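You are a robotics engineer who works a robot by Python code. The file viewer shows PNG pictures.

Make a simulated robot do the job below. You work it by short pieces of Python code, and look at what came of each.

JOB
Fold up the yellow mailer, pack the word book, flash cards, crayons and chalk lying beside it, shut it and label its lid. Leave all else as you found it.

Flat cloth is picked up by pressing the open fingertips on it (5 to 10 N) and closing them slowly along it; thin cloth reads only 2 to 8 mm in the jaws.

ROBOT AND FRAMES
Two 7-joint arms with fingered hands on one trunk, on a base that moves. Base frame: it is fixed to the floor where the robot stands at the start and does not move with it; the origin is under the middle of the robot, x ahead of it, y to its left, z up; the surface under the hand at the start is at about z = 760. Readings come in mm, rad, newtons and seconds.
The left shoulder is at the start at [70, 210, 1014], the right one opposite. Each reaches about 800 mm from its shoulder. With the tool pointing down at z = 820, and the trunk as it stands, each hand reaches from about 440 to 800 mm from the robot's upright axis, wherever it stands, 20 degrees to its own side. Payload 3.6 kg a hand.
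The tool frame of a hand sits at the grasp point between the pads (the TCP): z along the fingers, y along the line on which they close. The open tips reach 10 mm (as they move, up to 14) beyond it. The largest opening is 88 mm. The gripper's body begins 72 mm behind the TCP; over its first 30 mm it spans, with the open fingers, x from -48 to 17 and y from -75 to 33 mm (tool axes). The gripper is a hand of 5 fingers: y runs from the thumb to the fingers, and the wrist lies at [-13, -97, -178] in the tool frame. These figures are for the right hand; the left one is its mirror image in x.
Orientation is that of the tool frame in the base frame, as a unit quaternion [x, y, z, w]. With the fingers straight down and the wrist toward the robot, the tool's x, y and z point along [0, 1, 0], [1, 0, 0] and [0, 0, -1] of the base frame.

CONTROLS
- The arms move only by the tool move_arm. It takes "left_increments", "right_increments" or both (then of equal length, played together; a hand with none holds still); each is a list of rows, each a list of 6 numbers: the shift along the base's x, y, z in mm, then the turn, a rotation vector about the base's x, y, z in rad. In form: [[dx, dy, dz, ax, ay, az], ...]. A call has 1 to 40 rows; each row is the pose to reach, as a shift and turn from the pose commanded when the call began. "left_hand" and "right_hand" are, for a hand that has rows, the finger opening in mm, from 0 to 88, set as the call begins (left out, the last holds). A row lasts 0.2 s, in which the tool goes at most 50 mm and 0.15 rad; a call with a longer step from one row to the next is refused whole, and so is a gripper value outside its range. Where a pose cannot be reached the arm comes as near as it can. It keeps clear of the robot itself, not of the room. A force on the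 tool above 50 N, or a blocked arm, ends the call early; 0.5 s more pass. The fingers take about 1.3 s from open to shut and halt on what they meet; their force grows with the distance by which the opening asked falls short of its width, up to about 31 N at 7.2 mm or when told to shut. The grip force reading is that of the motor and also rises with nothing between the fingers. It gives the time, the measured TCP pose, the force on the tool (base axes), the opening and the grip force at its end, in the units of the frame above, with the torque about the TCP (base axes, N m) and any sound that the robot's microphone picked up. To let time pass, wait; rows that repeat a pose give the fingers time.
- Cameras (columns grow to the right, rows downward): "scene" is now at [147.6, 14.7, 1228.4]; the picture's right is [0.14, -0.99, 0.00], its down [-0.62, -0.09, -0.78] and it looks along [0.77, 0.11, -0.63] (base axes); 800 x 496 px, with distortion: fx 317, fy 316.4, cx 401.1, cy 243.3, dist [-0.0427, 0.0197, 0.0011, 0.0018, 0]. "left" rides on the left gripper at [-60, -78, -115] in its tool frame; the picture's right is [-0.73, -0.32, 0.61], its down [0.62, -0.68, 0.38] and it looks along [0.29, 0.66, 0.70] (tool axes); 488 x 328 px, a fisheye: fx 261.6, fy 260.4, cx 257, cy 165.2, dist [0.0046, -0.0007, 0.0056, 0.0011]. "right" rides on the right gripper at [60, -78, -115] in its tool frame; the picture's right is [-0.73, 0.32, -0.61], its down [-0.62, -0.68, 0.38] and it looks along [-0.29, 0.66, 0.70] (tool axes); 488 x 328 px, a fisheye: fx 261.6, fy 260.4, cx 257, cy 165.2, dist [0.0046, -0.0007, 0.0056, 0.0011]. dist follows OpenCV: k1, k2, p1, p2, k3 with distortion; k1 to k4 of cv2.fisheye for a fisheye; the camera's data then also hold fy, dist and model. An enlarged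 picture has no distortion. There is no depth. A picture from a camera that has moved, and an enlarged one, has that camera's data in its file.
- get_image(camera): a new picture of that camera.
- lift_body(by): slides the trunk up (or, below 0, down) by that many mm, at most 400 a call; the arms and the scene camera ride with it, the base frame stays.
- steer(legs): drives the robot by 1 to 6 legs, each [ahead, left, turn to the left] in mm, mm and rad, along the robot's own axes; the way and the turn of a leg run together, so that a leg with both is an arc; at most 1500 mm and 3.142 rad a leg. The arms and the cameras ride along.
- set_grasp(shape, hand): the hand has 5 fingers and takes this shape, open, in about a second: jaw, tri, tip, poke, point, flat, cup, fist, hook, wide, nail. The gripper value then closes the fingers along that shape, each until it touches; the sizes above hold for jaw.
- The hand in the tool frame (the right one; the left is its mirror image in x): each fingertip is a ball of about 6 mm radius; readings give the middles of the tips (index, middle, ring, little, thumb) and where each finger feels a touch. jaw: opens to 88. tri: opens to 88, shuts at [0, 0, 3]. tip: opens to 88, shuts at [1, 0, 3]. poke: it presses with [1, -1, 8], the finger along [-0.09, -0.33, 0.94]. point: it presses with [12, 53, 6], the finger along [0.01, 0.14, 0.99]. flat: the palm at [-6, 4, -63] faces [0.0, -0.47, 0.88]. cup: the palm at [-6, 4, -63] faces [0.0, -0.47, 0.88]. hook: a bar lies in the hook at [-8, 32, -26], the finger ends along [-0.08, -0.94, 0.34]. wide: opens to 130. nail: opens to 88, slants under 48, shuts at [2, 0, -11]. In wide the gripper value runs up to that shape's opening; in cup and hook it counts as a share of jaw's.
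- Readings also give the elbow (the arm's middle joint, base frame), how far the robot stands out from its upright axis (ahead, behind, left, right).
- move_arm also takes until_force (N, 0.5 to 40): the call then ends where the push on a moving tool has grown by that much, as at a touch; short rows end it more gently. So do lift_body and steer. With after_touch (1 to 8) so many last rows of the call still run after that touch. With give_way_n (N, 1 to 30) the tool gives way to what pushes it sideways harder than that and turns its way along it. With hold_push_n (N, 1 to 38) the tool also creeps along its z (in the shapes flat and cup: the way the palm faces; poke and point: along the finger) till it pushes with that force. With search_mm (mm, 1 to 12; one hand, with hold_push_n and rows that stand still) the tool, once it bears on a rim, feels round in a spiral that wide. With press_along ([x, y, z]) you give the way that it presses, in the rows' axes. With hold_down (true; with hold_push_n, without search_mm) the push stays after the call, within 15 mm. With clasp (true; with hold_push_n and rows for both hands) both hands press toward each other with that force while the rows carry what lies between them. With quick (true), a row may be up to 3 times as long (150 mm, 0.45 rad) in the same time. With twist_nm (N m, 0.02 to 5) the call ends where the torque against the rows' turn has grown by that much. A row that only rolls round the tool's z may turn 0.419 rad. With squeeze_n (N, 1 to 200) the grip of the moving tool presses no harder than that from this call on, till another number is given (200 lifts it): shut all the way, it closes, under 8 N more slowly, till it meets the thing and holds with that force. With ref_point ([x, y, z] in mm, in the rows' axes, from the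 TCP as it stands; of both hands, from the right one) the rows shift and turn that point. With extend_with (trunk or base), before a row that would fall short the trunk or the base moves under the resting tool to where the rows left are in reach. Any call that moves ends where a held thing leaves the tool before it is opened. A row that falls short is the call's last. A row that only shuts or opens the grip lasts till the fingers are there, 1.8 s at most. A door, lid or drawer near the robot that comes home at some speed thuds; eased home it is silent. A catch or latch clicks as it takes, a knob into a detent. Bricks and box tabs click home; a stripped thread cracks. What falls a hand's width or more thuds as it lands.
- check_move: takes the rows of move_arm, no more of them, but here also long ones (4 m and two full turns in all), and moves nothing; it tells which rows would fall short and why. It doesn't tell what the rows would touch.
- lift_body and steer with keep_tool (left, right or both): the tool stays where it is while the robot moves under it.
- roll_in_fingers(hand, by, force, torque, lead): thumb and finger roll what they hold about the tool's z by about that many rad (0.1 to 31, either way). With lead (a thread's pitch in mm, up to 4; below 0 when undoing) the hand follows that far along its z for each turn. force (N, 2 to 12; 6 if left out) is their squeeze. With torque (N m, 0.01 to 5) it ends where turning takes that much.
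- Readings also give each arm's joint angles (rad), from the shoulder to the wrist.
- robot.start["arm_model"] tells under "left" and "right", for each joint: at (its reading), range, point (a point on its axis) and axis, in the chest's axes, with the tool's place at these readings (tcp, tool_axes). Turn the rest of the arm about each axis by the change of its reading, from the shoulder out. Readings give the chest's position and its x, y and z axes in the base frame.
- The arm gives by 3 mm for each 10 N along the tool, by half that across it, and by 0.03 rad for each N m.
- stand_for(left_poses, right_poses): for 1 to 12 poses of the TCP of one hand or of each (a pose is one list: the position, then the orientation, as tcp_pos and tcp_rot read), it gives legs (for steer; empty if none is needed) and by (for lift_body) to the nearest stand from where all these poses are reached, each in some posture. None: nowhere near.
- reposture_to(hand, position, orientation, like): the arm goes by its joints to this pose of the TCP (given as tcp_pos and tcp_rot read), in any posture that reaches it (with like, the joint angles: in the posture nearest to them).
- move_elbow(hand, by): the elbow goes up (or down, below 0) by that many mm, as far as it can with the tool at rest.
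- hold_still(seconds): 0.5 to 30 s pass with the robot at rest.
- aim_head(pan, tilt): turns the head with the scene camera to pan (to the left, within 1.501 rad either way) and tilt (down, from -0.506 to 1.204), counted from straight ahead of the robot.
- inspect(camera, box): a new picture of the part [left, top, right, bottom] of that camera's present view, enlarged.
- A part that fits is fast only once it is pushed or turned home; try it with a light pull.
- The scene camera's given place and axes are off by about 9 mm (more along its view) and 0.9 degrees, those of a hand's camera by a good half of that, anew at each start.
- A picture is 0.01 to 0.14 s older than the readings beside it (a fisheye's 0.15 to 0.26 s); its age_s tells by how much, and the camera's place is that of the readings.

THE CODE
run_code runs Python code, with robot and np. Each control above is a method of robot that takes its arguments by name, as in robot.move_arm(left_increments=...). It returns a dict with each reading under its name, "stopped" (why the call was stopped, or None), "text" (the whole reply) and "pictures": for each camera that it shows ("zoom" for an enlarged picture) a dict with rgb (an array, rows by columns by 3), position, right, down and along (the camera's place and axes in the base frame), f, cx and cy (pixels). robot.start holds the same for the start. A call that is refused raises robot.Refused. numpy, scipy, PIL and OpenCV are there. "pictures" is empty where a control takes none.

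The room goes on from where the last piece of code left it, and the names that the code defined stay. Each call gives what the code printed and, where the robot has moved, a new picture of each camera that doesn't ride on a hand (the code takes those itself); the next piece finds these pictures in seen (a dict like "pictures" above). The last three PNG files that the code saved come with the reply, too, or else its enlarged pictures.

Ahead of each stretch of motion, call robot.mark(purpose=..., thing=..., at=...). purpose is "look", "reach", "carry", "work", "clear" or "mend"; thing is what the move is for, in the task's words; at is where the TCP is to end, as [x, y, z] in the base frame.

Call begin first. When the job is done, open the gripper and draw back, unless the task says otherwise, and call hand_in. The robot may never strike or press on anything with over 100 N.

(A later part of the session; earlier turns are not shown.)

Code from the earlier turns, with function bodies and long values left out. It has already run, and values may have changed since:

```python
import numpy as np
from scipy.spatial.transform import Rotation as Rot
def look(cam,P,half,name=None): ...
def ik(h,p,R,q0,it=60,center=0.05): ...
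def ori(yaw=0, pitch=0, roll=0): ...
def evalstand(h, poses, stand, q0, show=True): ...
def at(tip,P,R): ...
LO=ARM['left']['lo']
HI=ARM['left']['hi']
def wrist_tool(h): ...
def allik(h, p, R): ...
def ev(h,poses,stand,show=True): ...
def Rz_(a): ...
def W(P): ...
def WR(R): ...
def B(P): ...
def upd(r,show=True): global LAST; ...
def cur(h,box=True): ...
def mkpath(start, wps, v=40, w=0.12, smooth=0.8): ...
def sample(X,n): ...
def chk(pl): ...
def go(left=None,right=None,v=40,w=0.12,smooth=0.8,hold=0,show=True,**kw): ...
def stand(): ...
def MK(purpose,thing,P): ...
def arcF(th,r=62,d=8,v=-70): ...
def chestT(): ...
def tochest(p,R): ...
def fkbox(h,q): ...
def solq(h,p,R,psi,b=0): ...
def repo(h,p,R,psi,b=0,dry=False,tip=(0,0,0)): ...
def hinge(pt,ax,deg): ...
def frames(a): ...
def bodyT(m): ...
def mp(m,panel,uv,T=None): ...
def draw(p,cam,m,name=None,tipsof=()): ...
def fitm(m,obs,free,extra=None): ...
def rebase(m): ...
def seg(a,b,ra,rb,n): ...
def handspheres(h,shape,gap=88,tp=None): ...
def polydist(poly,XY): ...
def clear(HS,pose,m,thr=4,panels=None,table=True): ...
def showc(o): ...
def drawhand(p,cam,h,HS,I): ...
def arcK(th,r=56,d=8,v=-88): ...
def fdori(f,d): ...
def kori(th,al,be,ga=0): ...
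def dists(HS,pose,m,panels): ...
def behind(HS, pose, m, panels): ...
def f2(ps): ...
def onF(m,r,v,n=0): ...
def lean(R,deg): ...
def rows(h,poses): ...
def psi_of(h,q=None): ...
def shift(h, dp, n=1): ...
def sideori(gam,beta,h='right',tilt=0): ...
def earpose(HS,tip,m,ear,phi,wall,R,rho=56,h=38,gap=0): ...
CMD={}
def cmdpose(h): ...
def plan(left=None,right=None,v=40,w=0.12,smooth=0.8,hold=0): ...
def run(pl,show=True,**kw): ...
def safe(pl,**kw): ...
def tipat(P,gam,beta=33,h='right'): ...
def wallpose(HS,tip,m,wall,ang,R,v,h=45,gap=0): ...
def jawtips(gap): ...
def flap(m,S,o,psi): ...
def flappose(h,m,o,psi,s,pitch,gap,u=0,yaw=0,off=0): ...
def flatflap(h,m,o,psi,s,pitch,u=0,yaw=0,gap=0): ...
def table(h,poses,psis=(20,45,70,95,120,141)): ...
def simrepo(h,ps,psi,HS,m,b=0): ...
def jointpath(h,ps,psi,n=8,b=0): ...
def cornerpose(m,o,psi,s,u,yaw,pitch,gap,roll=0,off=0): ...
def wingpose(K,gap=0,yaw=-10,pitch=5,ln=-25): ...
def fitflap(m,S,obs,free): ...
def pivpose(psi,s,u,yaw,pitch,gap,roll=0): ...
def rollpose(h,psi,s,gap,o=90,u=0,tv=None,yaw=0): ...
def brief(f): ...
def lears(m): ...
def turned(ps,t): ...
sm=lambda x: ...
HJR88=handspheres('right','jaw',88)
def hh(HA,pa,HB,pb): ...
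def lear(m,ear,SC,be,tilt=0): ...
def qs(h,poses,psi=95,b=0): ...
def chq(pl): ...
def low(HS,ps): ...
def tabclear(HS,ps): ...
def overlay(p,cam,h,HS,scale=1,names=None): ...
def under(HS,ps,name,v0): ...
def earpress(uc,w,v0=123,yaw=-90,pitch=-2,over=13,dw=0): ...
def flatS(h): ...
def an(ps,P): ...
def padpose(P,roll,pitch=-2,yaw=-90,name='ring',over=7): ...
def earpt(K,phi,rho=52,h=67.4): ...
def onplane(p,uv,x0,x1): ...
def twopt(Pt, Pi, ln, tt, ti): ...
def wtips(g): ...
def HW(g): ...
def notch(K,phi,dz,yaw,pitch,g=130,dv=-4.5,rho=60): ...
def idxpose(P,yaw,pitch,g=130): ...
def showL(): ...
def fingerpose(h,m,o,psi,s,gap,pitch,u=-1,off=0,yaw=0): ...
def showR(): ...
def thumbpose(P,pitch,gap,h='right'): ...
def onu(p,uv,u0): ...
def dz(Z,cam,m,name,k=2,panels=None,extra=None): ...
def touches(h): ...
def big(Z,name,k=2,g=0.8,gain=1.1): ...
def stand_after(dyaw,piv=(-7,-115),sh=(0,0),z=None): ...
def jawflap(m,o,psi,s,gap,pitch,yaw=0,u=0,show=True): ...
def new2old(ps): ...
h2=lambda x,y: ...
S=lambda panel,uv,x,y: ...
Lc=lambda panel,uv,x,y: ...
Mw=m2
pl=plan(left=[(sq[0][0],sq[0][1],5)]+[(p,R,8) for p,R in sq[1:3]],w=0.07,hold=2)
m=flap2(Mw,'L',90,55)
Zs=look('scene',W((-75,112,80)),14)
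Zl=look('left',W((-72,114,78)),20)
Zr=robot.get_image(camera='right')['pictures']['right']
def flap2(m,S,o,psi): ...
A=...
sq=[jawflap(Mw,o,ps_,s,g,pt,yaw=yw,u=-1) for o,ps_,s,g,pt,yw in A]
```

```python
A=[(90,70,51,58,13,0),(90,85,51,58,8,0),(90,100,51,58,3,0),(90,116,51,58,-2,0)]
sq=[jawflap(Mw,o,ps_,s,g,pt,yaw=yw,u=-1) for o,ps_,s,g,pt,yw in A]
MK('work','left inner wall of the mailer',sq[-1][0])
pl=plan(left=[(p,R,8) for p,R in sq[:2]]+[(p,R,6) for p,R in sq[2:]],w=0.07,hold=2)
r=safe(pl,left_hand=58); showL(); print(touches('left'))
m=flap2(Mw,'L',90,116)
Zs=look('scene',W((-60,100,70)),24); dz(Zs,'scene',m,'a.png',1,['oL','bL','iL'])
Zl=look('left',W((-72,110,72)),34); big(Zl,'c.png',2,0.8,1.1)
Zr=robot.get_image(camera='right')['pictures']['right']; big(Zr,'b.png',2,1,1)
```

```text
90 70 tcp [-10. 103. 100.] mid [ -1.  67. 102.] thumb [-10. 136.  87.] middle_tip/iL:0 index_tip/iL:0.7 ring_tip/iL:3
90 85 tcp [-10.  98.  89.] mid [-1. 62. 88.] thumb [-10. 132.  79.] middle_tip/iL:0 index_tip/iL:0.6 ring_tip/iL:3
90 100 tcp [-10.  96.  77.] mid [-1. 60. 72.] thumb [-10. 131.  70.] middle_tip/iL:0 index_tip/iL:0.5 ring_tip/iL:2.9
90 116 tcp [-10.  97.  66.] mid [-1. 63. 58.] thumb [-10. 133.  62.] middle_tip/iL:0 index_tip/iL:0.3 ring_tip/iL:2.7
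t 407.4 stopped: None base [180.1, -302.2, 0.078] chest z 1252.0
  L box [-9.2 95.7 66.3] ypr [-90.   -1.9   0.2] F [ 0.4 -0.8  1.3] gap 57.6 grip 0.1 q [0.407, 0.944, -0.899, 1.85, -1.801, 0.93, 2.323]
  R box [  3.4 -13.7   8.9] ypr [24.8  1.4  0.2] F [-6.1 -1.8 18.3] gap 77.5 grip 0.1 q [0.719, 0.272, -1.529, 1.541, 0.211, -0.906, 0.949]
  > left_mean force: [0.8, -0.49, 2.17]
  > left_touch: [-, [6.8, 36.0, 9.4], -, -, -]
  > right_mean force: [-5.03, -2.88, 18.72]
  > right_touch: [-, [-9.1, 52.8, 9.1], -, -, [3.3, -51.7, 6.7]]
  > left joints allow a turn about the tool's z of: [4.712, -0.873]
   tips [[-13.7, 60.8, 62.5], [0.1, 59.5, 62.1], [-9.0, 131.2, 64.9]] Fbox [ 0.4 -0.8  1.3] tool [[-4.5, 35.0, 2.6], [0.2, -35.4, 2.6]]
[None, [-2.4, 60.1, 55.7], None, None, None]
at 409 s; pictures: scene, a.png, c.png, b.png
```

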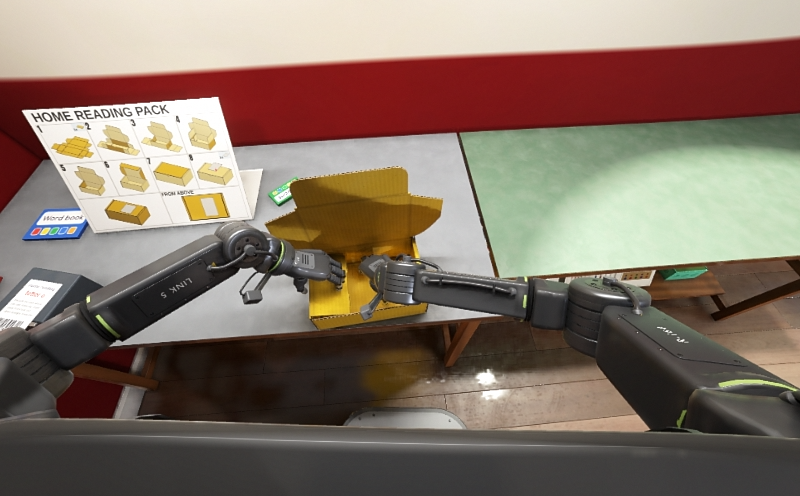

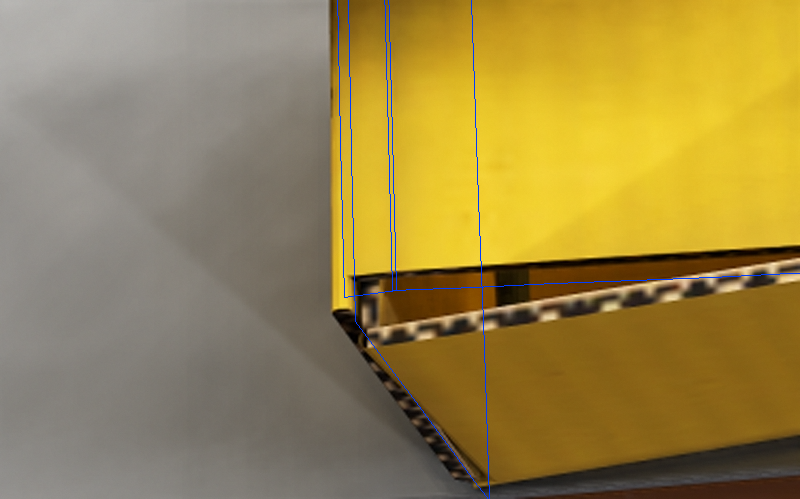

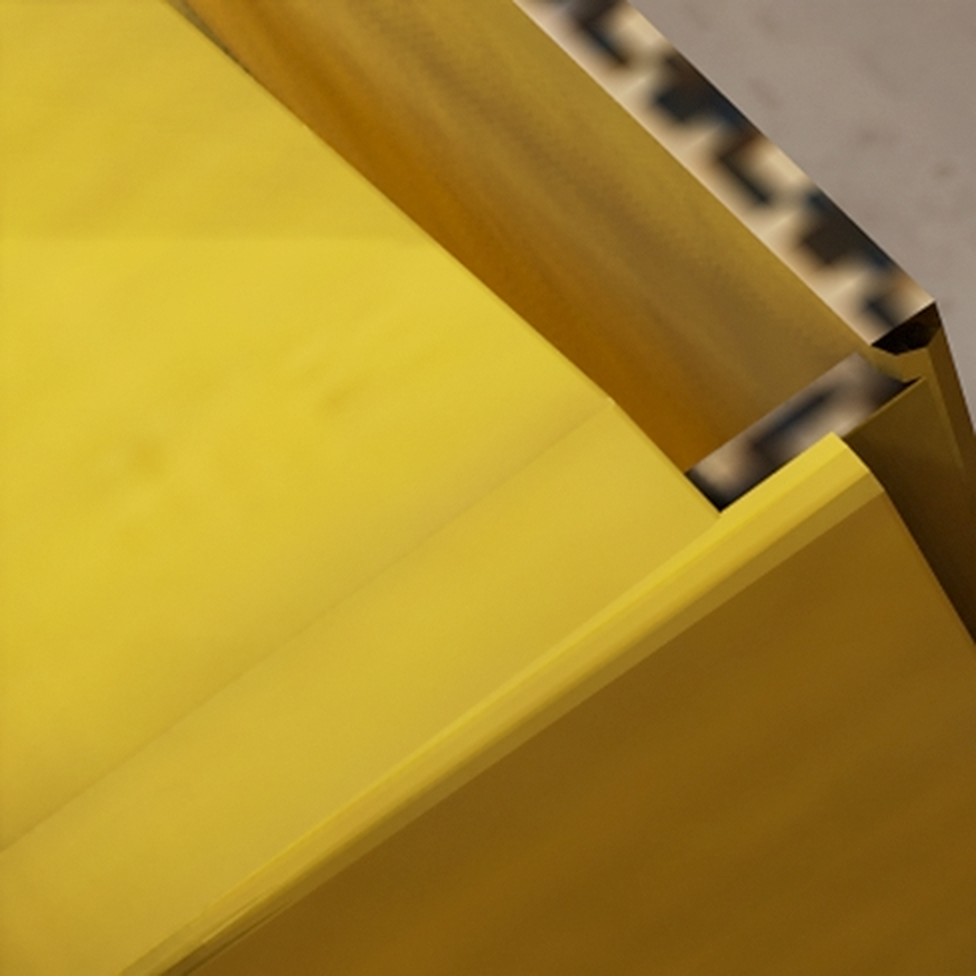

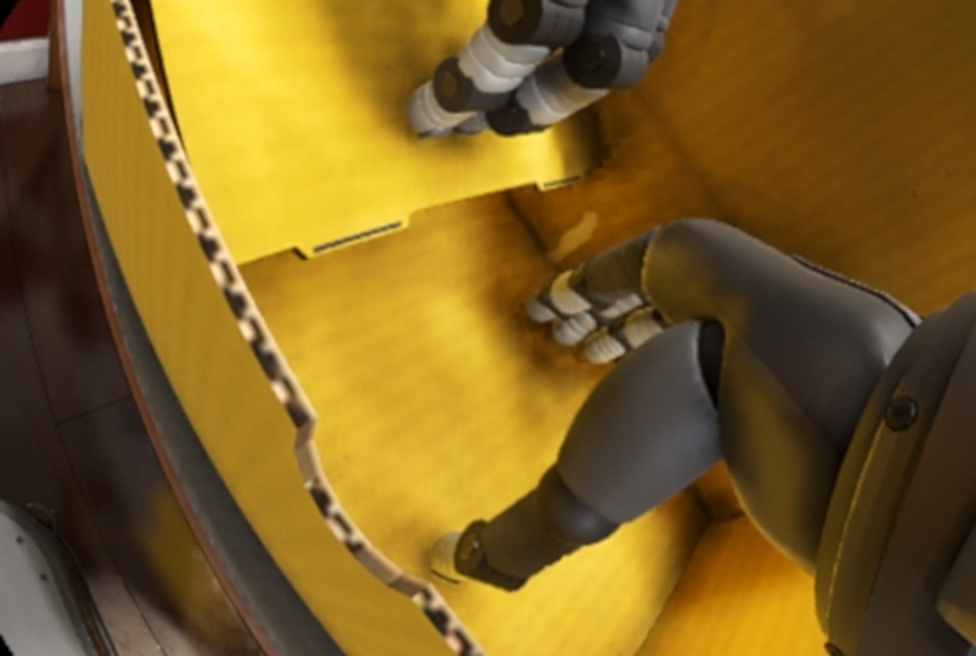

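```python
def solvepsi(ps,gap,bmax=110):
    HS=handspheres('left','jaw',gap); k=np.isin(HS[1],['thumb','thumb_tip','palm','wrist','cam'],invert=True)
    for psi in np.arange(100,182,1.):
        mm=dict(Mw); mm.update(oL=90,bL=min(bmax,psi-5)); mm['iL']=psi-mm['bL']
        X,o_=behind(HS,ps,mm,['iL'])
        if o_['iL'][k].max()<=0: break
    tip=ps[0]+ps[1]@(jawtips(gap)[1]*[-1,1,1]); hg=mp(mm,'iL',[(0,200.5,-1.5),(0,276.2,-1.5)])
    print('gap',gap,'tcp',np.round(ps[0],1),'psi',psi,'mid',np.round(tip),'s',round(np.linalg.norm((tip-hg[0])[1:])),'tab',np.round(hg[1]),showc(clear(HS,ps,mm,2)))
for P,pt,g in (((-9,125.5,62),-8,46),((-9,125.5,58),-13,36),((-9,125.5,52),-16,24),((-9,125.5,44),-19,12),((-9,125.5,36),-20,6)):
    solvepsi(thumbpose(P,pt,g,'left'),g)
print(psi_of('left'),LO,HI)
```

```text
gap 46 tcp [-9.  95.5 63.8] psi 123.0 mid [ 0. 68. 53.] s 49 tab [ 0. 49. 31.] thumb_tip/oL:-1.5 thumb/oL:-1.4 thumb/bL:-1.2 middle_tip/iL:0.4 index_tip/iL:0.7 thumb_tip/eFL:1.5
gap 36 tcp [ -9.  100.2  58.3] psi 138.0 mid [ 0. 78. 46.] s 43 tab [ 0. 62. 16.] thumb/oL:-1.9 thumb/bL:-1.9 thumb_tip/oL:-1.5 middle_tip/iL:0.2 index_tip/iL:0.3 thumb_tip/eFL:1.5
gap 24 tcp [ -9.  106.   52.1] psi 157.0 mid [ 0. 90. 41.] s 38 tab [ 0. 83.  2.] thumb/oL:-4.7 thumb/bL:-4.7 thumb_tip/oL:-1.5 index_tip/iL:0.4 middle_tip/iL:0.4 thumb_tip/eFL:1.5 thumb/eFL:1.5 thumb/iL:1.7
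gap 12 tcp [ -9.  111.9  44. ] psi 177.0 mid [  0. 102.  36.] s 38 tab [  0. 108.  -4.] thumb/oL:-4.9 thumb/bL:-4.9 thumb_tip/oL:-1.5 thumb/eFL:-0.2 index_tip/iL:0.3 middle_tip/iL:0.4 thumb/iL:1.1 thumb_tip/eFL:1.5 ring_tip/iL:1.5
gap 6 tcp [ -9.  114.9  36.1] psi 181.0 mid [  0. 108.  29.] s 43 tab [  0. 114.  -4.] thumb/oL:-6.7 thumb/bL:-5.8 index_tip/iL:-2.7 middle_tip/iL:-2.6 ring_tip/iL:-1.6 thumb_tip/oL:-1.5 thumb/eFL:-0.9 thumb/iL:-0.6 index_tip/eFL:-0.3 ring_tip/eKL:0.8 middle_tip/eKL:0.8 thumb_tip/eFL:1.5
(75, '+') [-1.15 -0.4  -2.57  0.03 -2.86 -1.41 -3.  ] [2.97 2.57 2.57 2.51 2.86 1.41 3.  ]
at 409 s; pictures: none, as the robot has not moved
```

```python
e=thumbpose((-9,126,53),-12,42,'left'); solvepsi(e,42)
p0,R0=cur('left'); CMD['left']=None
def interp(a,b,t): return (a[0]+(b[0]-a[0])*t,Rot.from_rotvec(Rot.from_matrix(b[1]@a[1].T).as_rotvec()*t).as_matrix()@a[1])
ps=[interp((p0,R0),e,t) for t in (0.3,0.55,0.75,0.9,1,1,1)]
for i,t in enumerate((0.7,1,1,1,1,1,1)): ps[i][0][1]=p0[1]+(e[0][1]-p0[1])*t
MK('work','left inner wall of the mailer',e[0])
r=safe({'left':ps},left_hand=42,squeeze_n=11); showL(); print(touches('left'))
def views():
    Zs=look('scene',W((-60,100,65)),24); big(Zs,'a.png',1,0.9,1.05)
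    Zl=look('left',W((-72,110,72)),34); big(Zl,'c.png',1,0.8,1.1)
    Zr=look('right',W((0,90,20)),110); big(Zr,'b.png',2,1,1)
    return Zs,Zl,Zr
Zs,Zl,Zr=views()
```

```text
gap 42 tcp [-9.  97.8 53.2] psi 138.0 mid [ 0. 73. 41.] s 50 tab [ 0. 62. 16.] thumb/oL:-4.8 thumb/bL:-4.8 thumb_tip/oL:-1 middle_tip/iL:0.6 index_tip/iL:0.7 thumb/iL:1.7 thumb/eFL:1.8
t 410.8 stopped: None base [180.1, -302.2, 0.078] chest z 1252.0
  L box [-10.3  98.6  53.4] ypr [-90.1 -12.3  -0.2] F [-0.7  1.   2.6] gap 39.5 grip 0.9 q [0.476, 0.873, -0.969, 1.836, -1.995, 1.079, 2.48]
  R box [  3.5 -13.6   8.9] ypr [24.8  1.3  0.1] F [-4.6 -2.2 18.5] gap 77.5 grip 0.0 q [0.719, 0.272, -1.529, 1.539, 0.211, -0.906, 0.949]
  > left_mean force: [-0.13, 1.05, 2.53]
  > left_touch: [[-5.7, 22.4, 8.7], -, [27.5, 21.7, 7.6], -, [0.2, -22.7, 2.3]]
  > right_mean force: [-4.45, -2.88, 18.63]
  > right_touch: [-, [-9.0, 52.3, 9.1], -, -, [2.8, -51.4, 6.1]]
  > left joints allow a turn about the tool's z of: [2.793, -0.698]
   tips [[-15.6, 74.1, 44.1], [-1.4, 71.8, 45.1], [-10.4, 125.4, 56.4]] Fbox [-0.7  1.   2.6] tool [[-5.2, 26.0, 3.9], [-0.2, -26.8, 2.8]]
[[-16.1, 78.6, 40.1], None, [17.1, 79.0, 41.3], None, [-10.0, 121.3, 56.0]]
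at 412 s; pictures: scene, a.png, c.png, b.png
```

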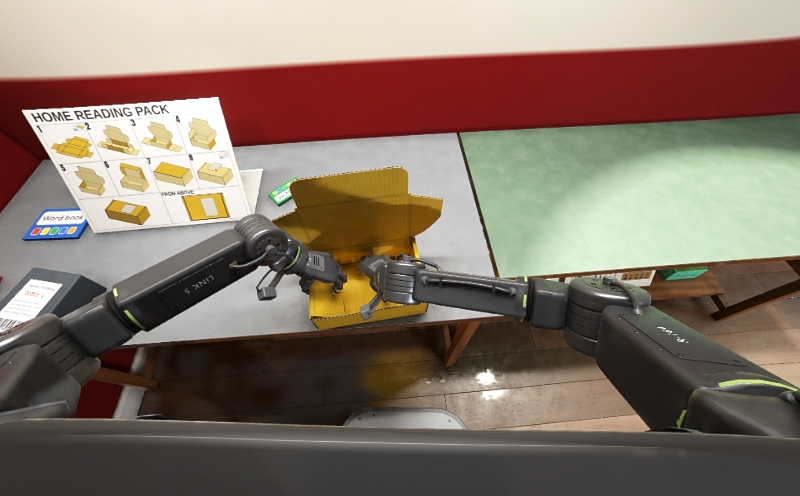

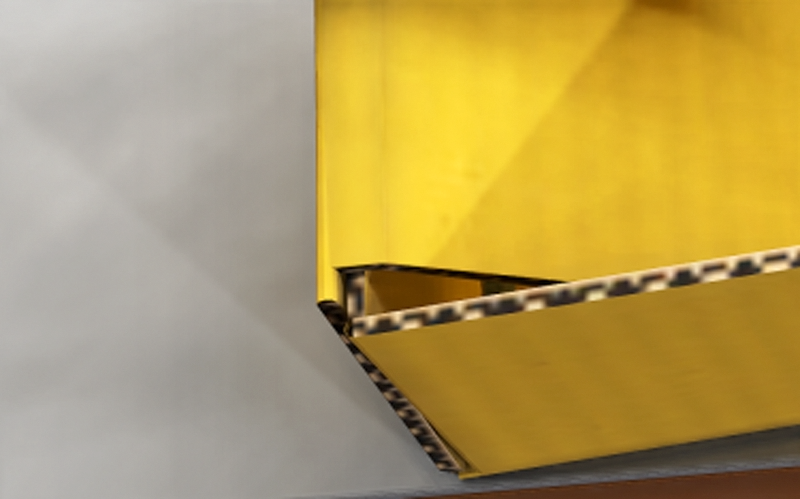

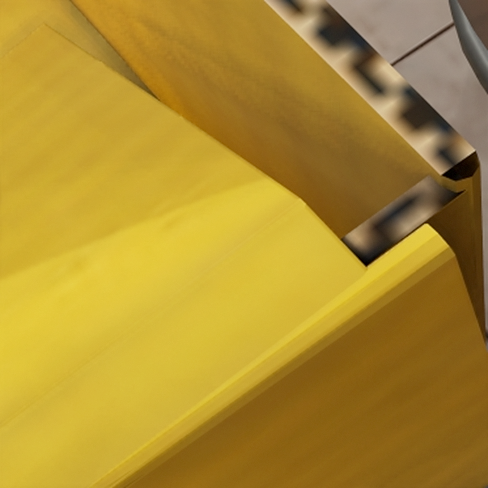

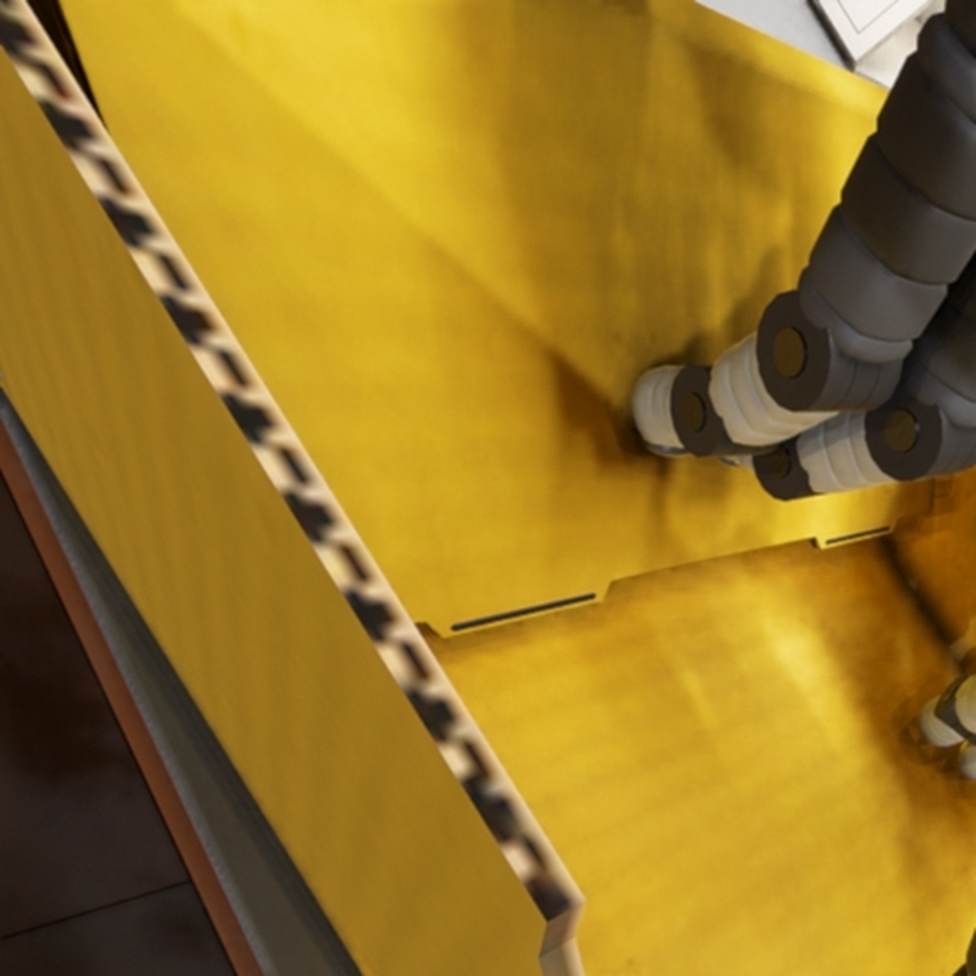

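```python
e=thumbpose((-9,126,41),-16,26,'left'); solvepsi(e,26,100)
p0,R0=cmdpose('left')
ps=[interp((p0,R0),e,t) for t in (0.4,0.7,0.9,1,1,1)]
for i,t in enumerate((0.7,1,1,1,1,1)): ps[i][0][1]=p0[1]+(e[0][1]-p0[1])*t
MK('work','left inner wall of the mailer',e[0])
r=safe({'left':ps},left_hand=26,squeeze_n=9); showL(); print(touches('left'))
Zs,Zl,Zr=views()
```

```text
gap 26 tcp [ -9.  105.5  41. ] psi 162.0 mid [ 0. 89. 30.] s 49 tab [ 0. 89.  1.] thumb/oL:-7.4 thumb/bL:-7.4 thumb/eFL:-1.3 thumb_tip/oL:-1 thumb/iL:-1 index_tip/iL:0.6 middle_tip/iL:0.7
t 413.5 stopped: None base [180.1, -302.1, 0.08] chest z 1251.9
  L box [ -9.4 107.1  40.7] ypr [-90.3 -16.2   0.1] F [0.5 2.1 0.9] gap 24.6 grip 3.3 q [0.485, 0.852, -0.997, 1.812, -2.059, 1.115, 2.505]
  R box [  3.7 -13.1   9.1] ypr [24.9  1.5  0.2] F [-4.1 -1.1 18.3] gap 77.5 grip 0.1 q [0.719, 0.274, -1.529, 1.539, 0.209, -0.902, 0.949]
  > left_mean force: [-0.59, 1.97, 2.82]
  > left_touch: [[-5.4, 13.3, 5.1], -, -, -, [-0.4, -13.2, 1.7]]
  > right_mean force: [-3.87, -2.49, 18.5]
  > right_touch: [-, [-9.8, 51.9, 9.9], -, -, [3.5, -50.6, 7.0]]
  > left joints allow a turn about the tool's z of: [2.094, -0.698]
   tips [[-13.9, 92.1, 32.7], [-0.6, 90.1, 31.6], [-9.6, 123.9, 43.6]] Fbox [0.5 2.1 0.9] tool [[-4.5, 16.7, 3.5], [-0.3, -17.0, 1.9]]
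[[-14.8, 95.8, 32.1], None, None, None, [-9.7, 120.2, 42.8]]
at 414 s; pictures: scene, a.png, c.png, b.png
```

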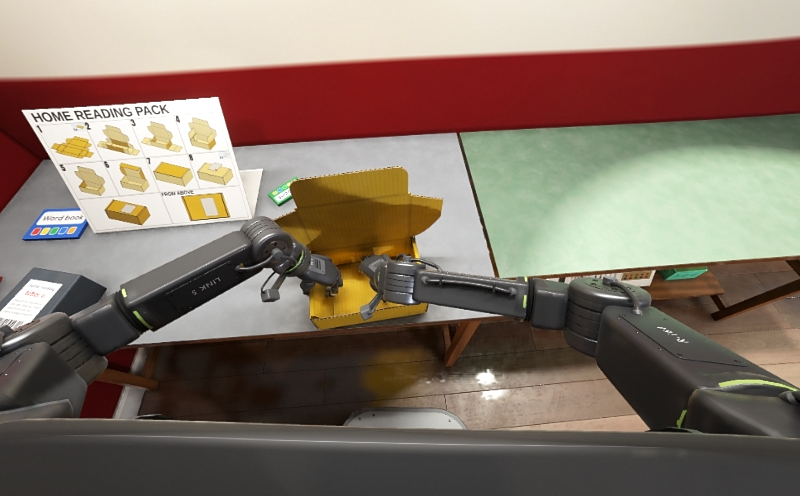

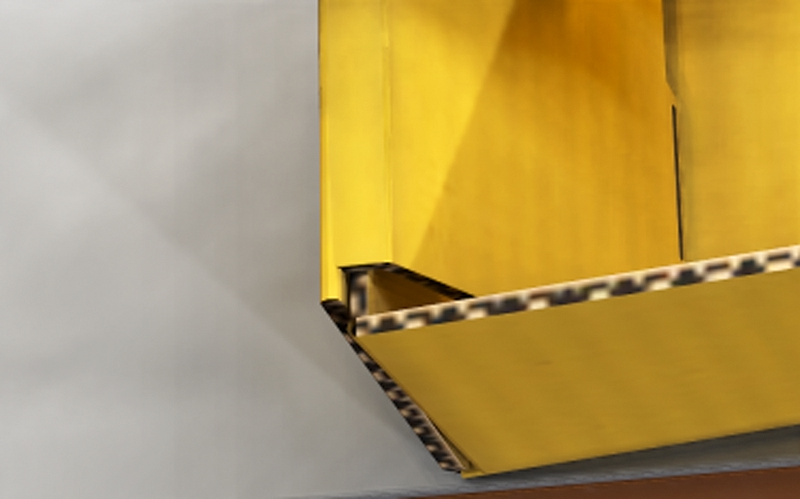

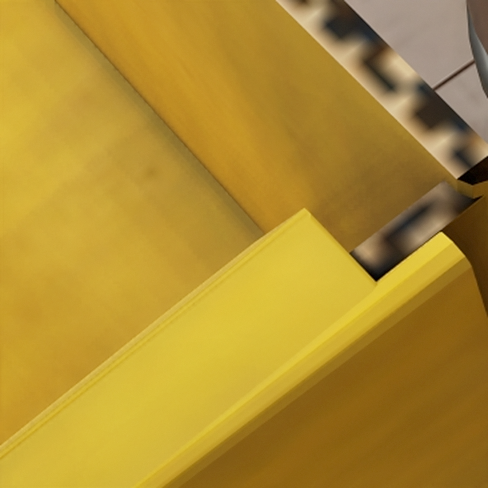

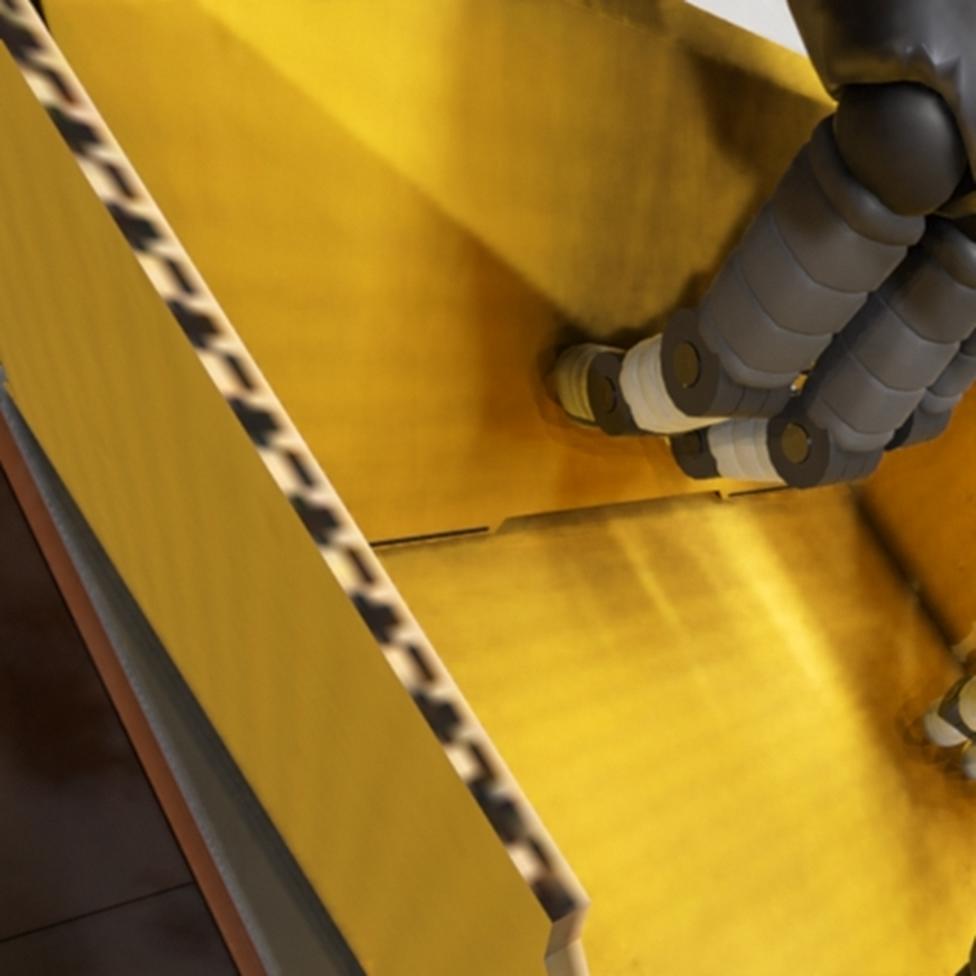

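```python
p0,R0=cmdpose('left'); print(p0)
e=(np.array([-9,114.6,41.5]),ori(-90,-19))
ps=[interp((p0,R0),e,t) for t in (0.45,0.8,1,1,1,1,1)]
MK('work','left inner wall of the mailer',e[0])
r=safe({'left':ps},left_hand=0,squeeze_n=31); showL(); print(touches('left')); print(r['text'][-400:])
Zs,Zl,Zr=views()
```

```text
[ -9.   105.51  40.96]
t 416.3 stopped: None base [180.1, -302.2, 0.078] chest z 1251.9
  L box [-10.7 114.9  40.8] ypr [-90.2 -19.   -0.2] F [-2.2  1.7 -0.2] gap 12.3 grip 31.3 q [0.497, 0.853, -1.007, 1.815, -2.082, 1.157, 2.524]
  R box [  3.2 -13.    8.5] ypr [24.8  1.4  0.3] F [-2.8 -1.7 17.3] gap 77.4 grip 0.1 q [0.721, 0.272, -1.529, 1.539, 0.213, -0.904, 0.948]
  > left_mean force: [-0.87, 2.91, 0.08]
  > left_touch: [[-4.6, 6.7, 2.8], [10.0, 7.5, 4.9], [22.4, 6.2, -0.6], -, [-0.1, -4.5, -0.1]]
  > right_mean force: [-2.91, -2.67, 18.38]
  > right_touch: [-, [-9.9, 51.6, 9.0], -, -, [4.4, -51.0, 7.5]]
  > left joints allow a turn about the tool's z of: [1.92, -0.698]
   tips [[-14.7, 106.7, 35.6], [-2.0, 104.5, 35.9], [-11.2, 121.9, 41.9]] Fbox [-2.2  1.7 -0.2] tool [[-4.0, 9.5, 2.2], [-0.5, -6.9, 1.2]]
[[-15.3, 109.5, 36.0], [-0.7, 109.4, 33.7], [11.7, 108.8, 39.3], None, [-10.8, 119.2, 42.4]]
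904, 0.948]
right_elbow: [472.4, -543.1, 1024.1]
left joints allow a turn about the tool's z of: [1.92, -0.698]
trunk travel left (down, up): [-787.0, 153.0]
robot x, y, heading: [180.1, -302.2, 0.078]
stands out: [499.0, 267.0, 503.0, 324.0]
chest position: [180.4, -302.8, 1251.9]
chest axes: [[0.9967, 0.081, 0.0005], [-0.081, 0.9967, -0.0005], [-0.0005, 0.0005, 1.0]]
head pan, tilt: [0.002, 1.0]
at 417 s; pictures: scene, a.png, c.png, b.png
```

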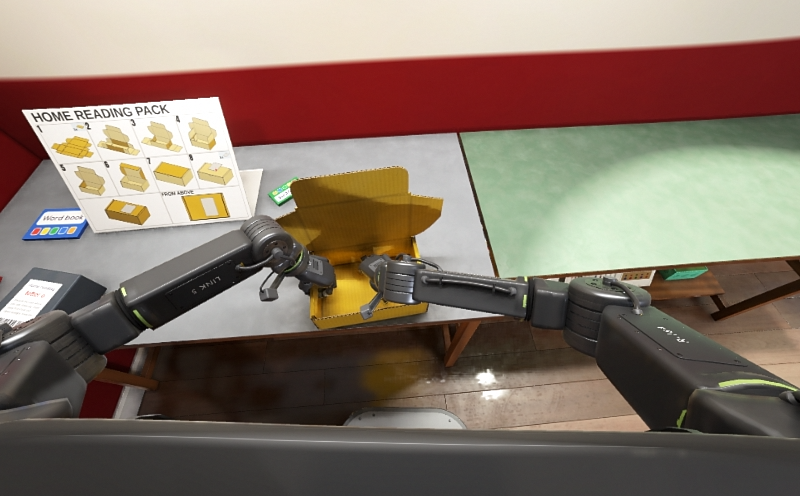

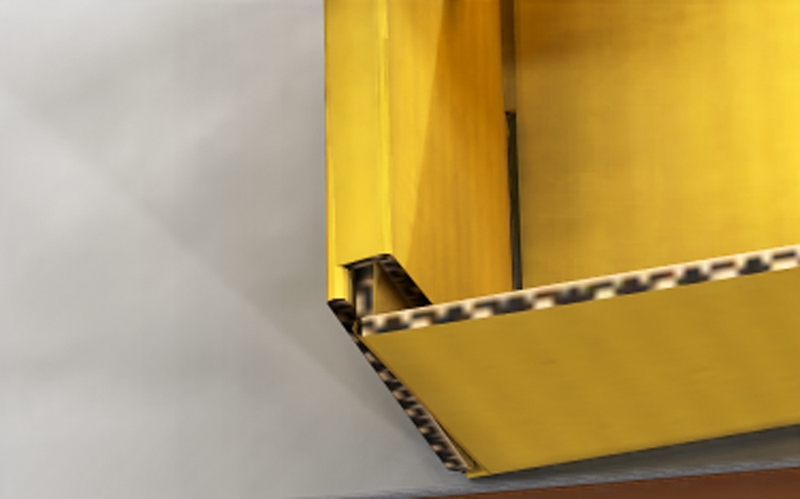

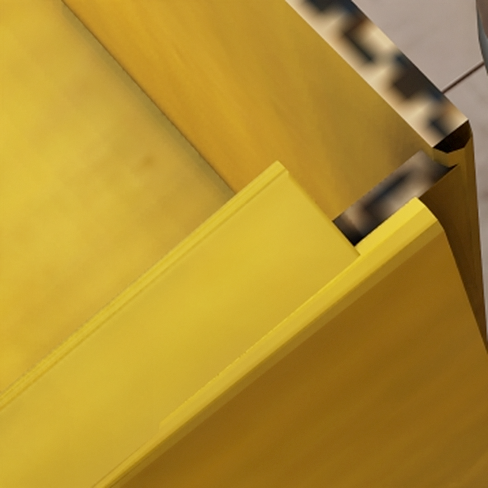

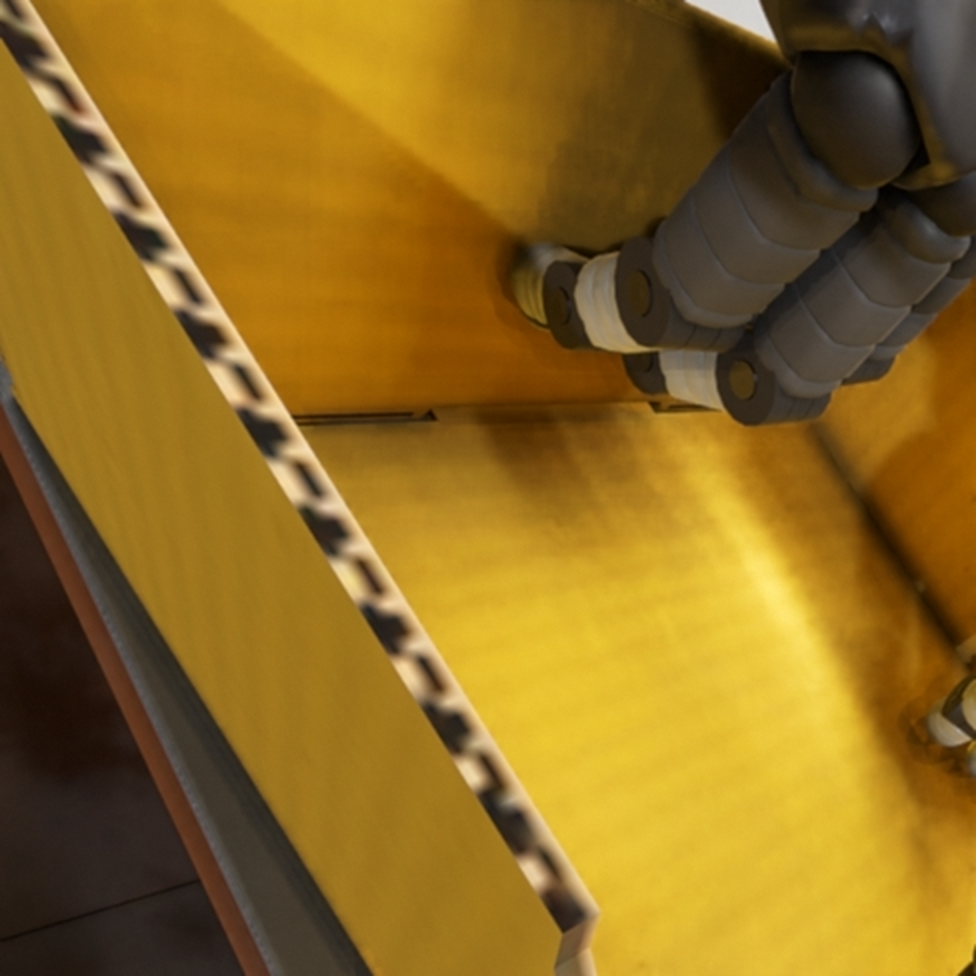

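```python
Mw.update(oL=90,bL=72,iL=108)
HLs=handspheres('left','jaw',10); HR50=handspheres('right','jaw',50,tp=np.array([[5,30.5,3],[-9,31,3.3],[-23,31,0],[-36,31,-11],[0,-31.5,2.5]]))
Lnow=cur('left')
for yw,pt,rl in ((33,13,5),(38,13,6),(45,13,8)):
    ps=at([-9,31,3.3],(-56,112,83.5),ori(yw,pt,rl)); print(yw,np.round(ps[0],1),hh(HR50,ps,HLs,Lnow),showc(clear(HR50,ps,Mw,4))); ev('right',[ps],stand())
PR=at([-9,31,3.3],(-56,112,83.5),ori(38,13,6))
pR,RR=cur('right')
Rw=[(pR+[-4,-2,60],ori(26,3),35),(np.array([-40,0,105.]),ori(30,8,2),40),(np.array([-85,50,105.]),ori(36,12,5),35),(PR[0]+[0,-3,14],PR[1],25),(PR[0]+[0,0,5],PR[1],10)]
pl=plan(right=Rw); rr=chq(pl)
for i,b in enumerate(pl['right']): print(np.round(b[0]),hh(HR50,b,HLs,Lnow),showc(clear(HR50 if i>2 else HJR88,b,Mw,6)))
```

```text
33 [-87.  102.9  80.5] (7, 'little', 'palm') middle_tip/bL:-0.5 middle_tip/iL:-0.5 middle_tip/oL:3.5 index_tip/oL:3.9 index_tip/bL:3.9 middle_tip/eFL:4
    [-87. 103.  81.] | - m0.44 psi 5 [2..86] | + m-0.13 psi 2 []
38 [-86.1 100.3  80.7] (5, 'little', 'palm') middle_tip/bL:-0.5 middle_tip/iL:-0.5 middle_tip/oL:3.5 index_tip/oL:3.9 index_tip/bL:3.9 middle_tip/eFL:4
    [-86. 100.  81.] | - m0.47 psi 86 [2..92] | + m-0.27 psi 92 []
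45 [-84.6  96.8  81. ] (1, 'little', 'palm') middle_tip/bL:-0.5 middle_tip/iL:-0.5 middle_tip/oL:3.5 middle_tip/eFL:4 index_tip/oL:4 index_tip/bL:4
    [-85.  97.  81.] | - m0.62 psi 65 [2..104] | + m-0.06 psi 11 []
every row is in reach
[  2. -14.   4.] (53, 'palm', 'middle') middle_tip/base:-5.2 index_tip/base:-4.2 thumb_tip/base:-3.9 ring_tip/base:-2.2 middle_tip/table:-2.2 index_tip/table:-1.2 thumb_tip/table:-0.9 ring_tip/table:0.8 middle/base:4.3 index/base:4.8 thumb/base:5.1
[  1. -14.  26.] (52, 'index', 'ring') 
[ -3. -14.  58.] (50, 'index', 'ring') 
[-20.  -7.  86.] (42, 'index', 'middle') 
[-45.   8. 102.] (30, 'index_tip', 'index') 
[-68.  32. 105.] (20, 'index', 'palm') 
[-83.  56. 103.] (17, 'middle', 'palm') 
[-86.  79.  98.] (9, 'ring', 'palm') 
[-86.  96.  92.] (6, 'little', 'palm') 
[-86. 100.  87.] (5, 'little', 'palm') middle_tip/bL:5.5 middle_tip/iL:5.5
[-86. 100.  86.] (5, 'little', 'palm') middle_tip/bL:4.5 middle_tip/iL:4.5
at 418 s; pictures: scene
```

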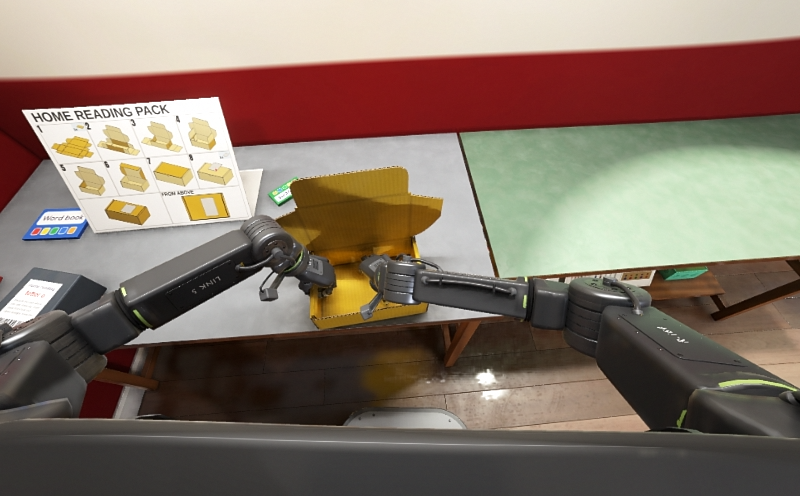

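```python
PR=at([-9,31,3.3],(-61,112,83.5),ori(32,13,4)); print(hh(HR50,PR,HLs,Lnow))
Rw=[(pR+[-4,-2,62],ori(26,3),35),(np.array([-45,-3,105.]),ori(28,8,2),40),(np.array([-94,50,105.]),ori(31,12,4),35),(PR[0]+[0,-4,14],PR[1],25),(PR[0]+[0,0,5],PR[1],10)]
pl=plan(right=Rw,hold=1)
print([hh(HR50,b,HLs,Lnow)[0] for b in pl['right']])
MK('reach','left inner wall of the mailer',PR[0])
r=run({'right':pl['right'][:1]},show=False) if False else None
r=safe(pl,right_hand=50); showR(); print(touches('left'))
Zs=look('scene',W((-60,110,75)),24); big(Zs,'a.png',1,0.9,1.05)
Zl=look('left',W((-62,112,78)),50); big(Zl,'c.png',2,0.8,1.1)
Zr=look('right',W((-62,112,75)),34); big(Zr,'b.png',2,1,1)
```

```text
(13, 'little', 'palm')
[53, 52, 50, 44, 34, 26, 24, 17, 14, 13, 13, 13]
t 421.0 stopped: None base [180.1, -302.2, 0.078] chest z 1251.5
  L box [ -8.1 114.7  39.9] ypr [-90.3 -19.   -0.4] F [-0.8 -0.7  1.6] gap 10.6 grip 31.1 q [0.497, 0.855, -1.005, 1.82, -2.08, 1.157, 2.525]
  R box [-91.1 101.7  87.4] ypr [31.8 12.3  4.1] F [ 0.6 -0.2 -0.4] gap 49.8 grip 0.1 q [0.613, 0.164, -1.606, 1.866, -0.089, -1.124, 1.096]
  > left_touch: [[-3.3, 5.9, 3.2], [9.6, 6.8, 4.7], [23.2, 5.4, 0.9], -, [-0.4, -5.4, 0.9]]
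  > right joints allow a turn about the tool's z of: [0.698, -2.443]
   Rtips [[-67.1, 121.6, 91.1], [-60.1, 109.6, 90.4], [-117.5, 87.3, 77.8]] Fbox [ 0.6 -0.2 -0.4] []
[[-11.4, 110.2, 35.0], [1.5, 109.8, 33.2], [15.1, 109.8, 37.1], None, [-8.4, 120.1, 40.8]]
at 421 s; pictures: scene, a.png, c.png, b.png
```

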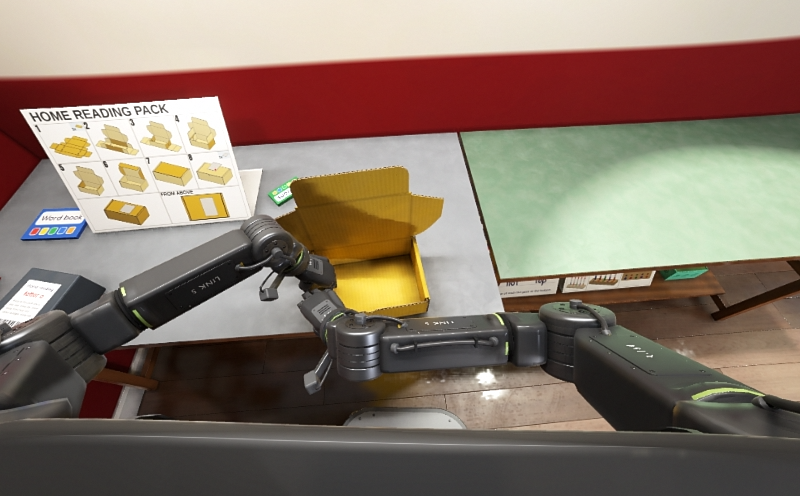

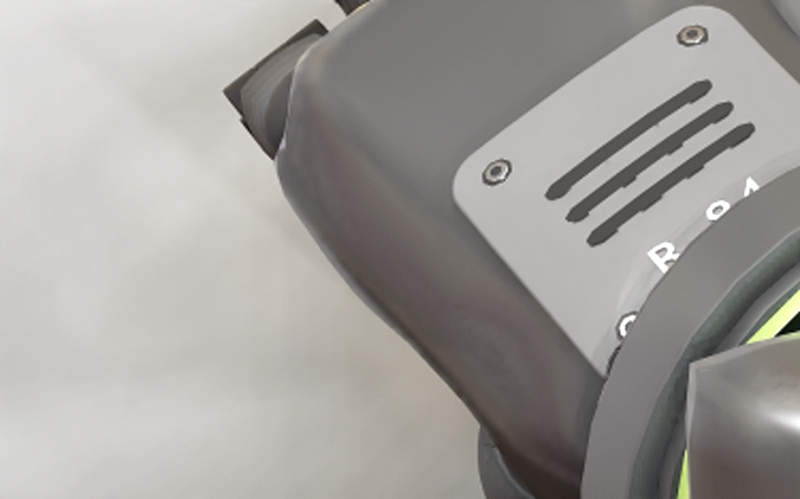

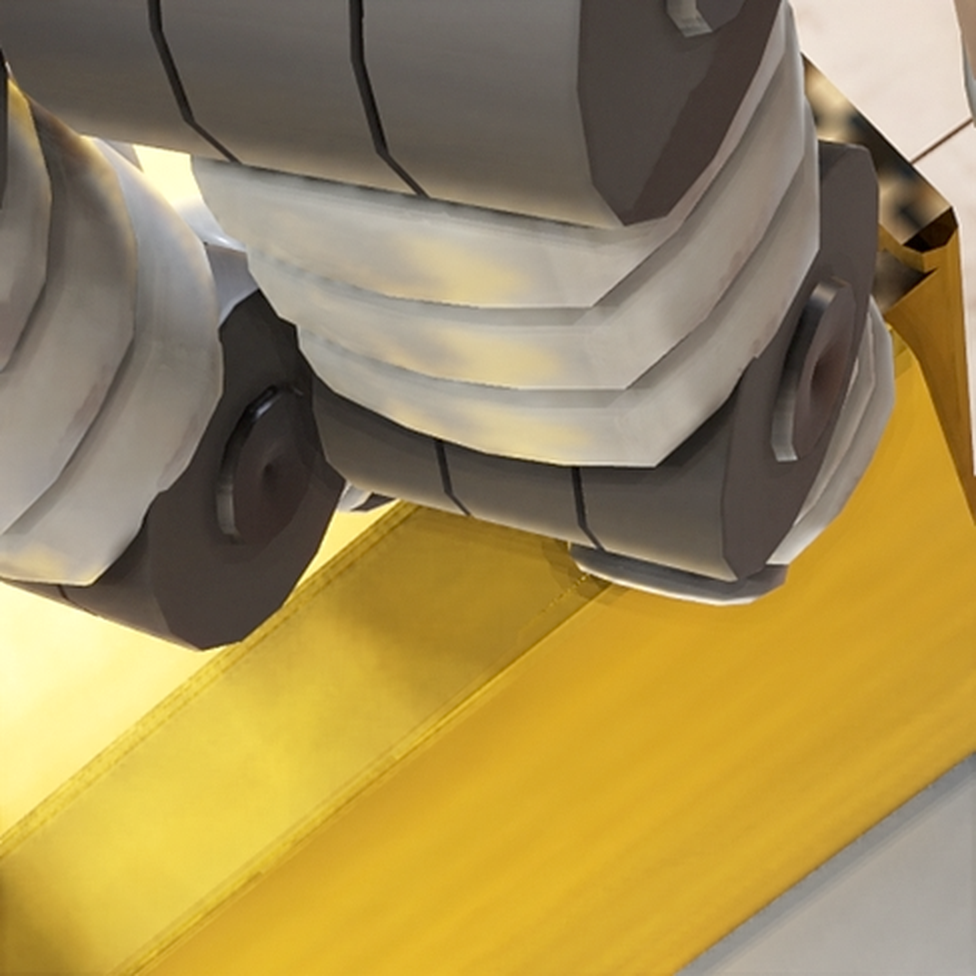

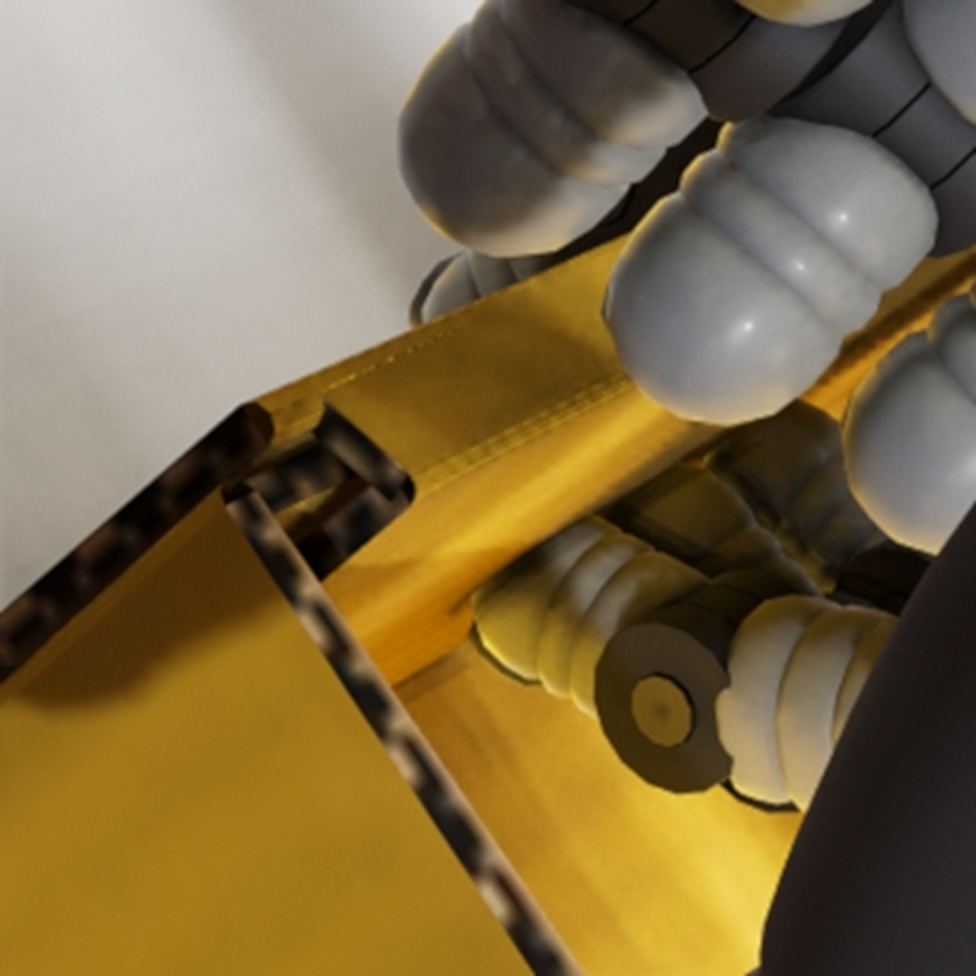

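```python
pRm,RR=cur('right'); pL,RL=cmdpose('left'); CMD['right']=None
MK('work','left inner wall of the mailer',[-91,104,78])
Rp=[(np.array([pRm[0],v,w]),RR) for v,w in ((103.5,85),(104.2,82),(104.2,79),(104.2,76),(104.2,73),(104.2,70),(104.2,67),(104.2,65),(104.2,65),(104.2,65))]
Lp=[(pL+[0,0,-d],RL) for d in (0,0,0.5,1,2,3,4,4,4,4)]
r=run({'left':Lp,'right':Rp},squeeze_n=20); showL(); showR(); print(touches('left'),touches('right'))
Zr=look('right',W((-62,112,75)),34); big(Zr,'b.png',2,1,1)
```

```text
t 423.5 stopped: None base [180.1, -302.2, 0.078] chest z 1250.1
  L box [ -8.3 111.4  37.1] ypr [-90.2 -19.2  -0.1] F [3.7 3.3 6.6] gap 10.5 grip 20.5 q [0.497, 0.846, -1.009, 1.803, -2.087, 1.152, 2.52]
  R box [-89.9 106.   77.6] ypr [31.8 15.1  3.8] F [-1.2 -5.1 32.7] gap 50.1 grip 0.1 q [0.578, 0.157, -1.613, 1.819, -0.176, -1.068, 1.121]
  > left_mean force: [2.27, 3.75, 7.07]
  > left_touch: [[-5.2, 4.8, 3.9], [11.0, 4.8, 3.5], [22.5, 4.0, -0.1], -, [0.3, -5.6, 0.4]]
  > right_mean force: [-0.37, -4.63, 30.86]
  > right_touch: [-, [-10.0, 30.0, 9.2], -, -, -]
  > left joints allow a turn about the tool's z of: [1.92, -0.698]
  > right joints allow a turn about the tool's z of: [0.698, -1.92]
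  > heard: click, click
   tips [[-13.2, 105.7, 31.4], [0.6, 102.5, 33.5], [-7.9, 121.4, 38.5]] Fbox [3.7 3.3 6.6] tool [[-4.9, 7.2, 3.5], [0.3, -9.9, 2.0]]
   Rtips [[-66.0, 125.7, 82.7], [-59.1, 113.9, 83.1], [-115.9, 91.9, 66.5]] Fbox [-1.2 -5.1 32.7] ['heard: click, click']
[[-13.5, 108.1, 31.8], [2.7, 107.9, 32.2], [14.2, 107.4, 35.8], None, [-7.9, 116.8, 38.6]] [None, [-58.1, 114.1, 75.9], None, None, None]
at 424 s; pictures: scene, b.png
```

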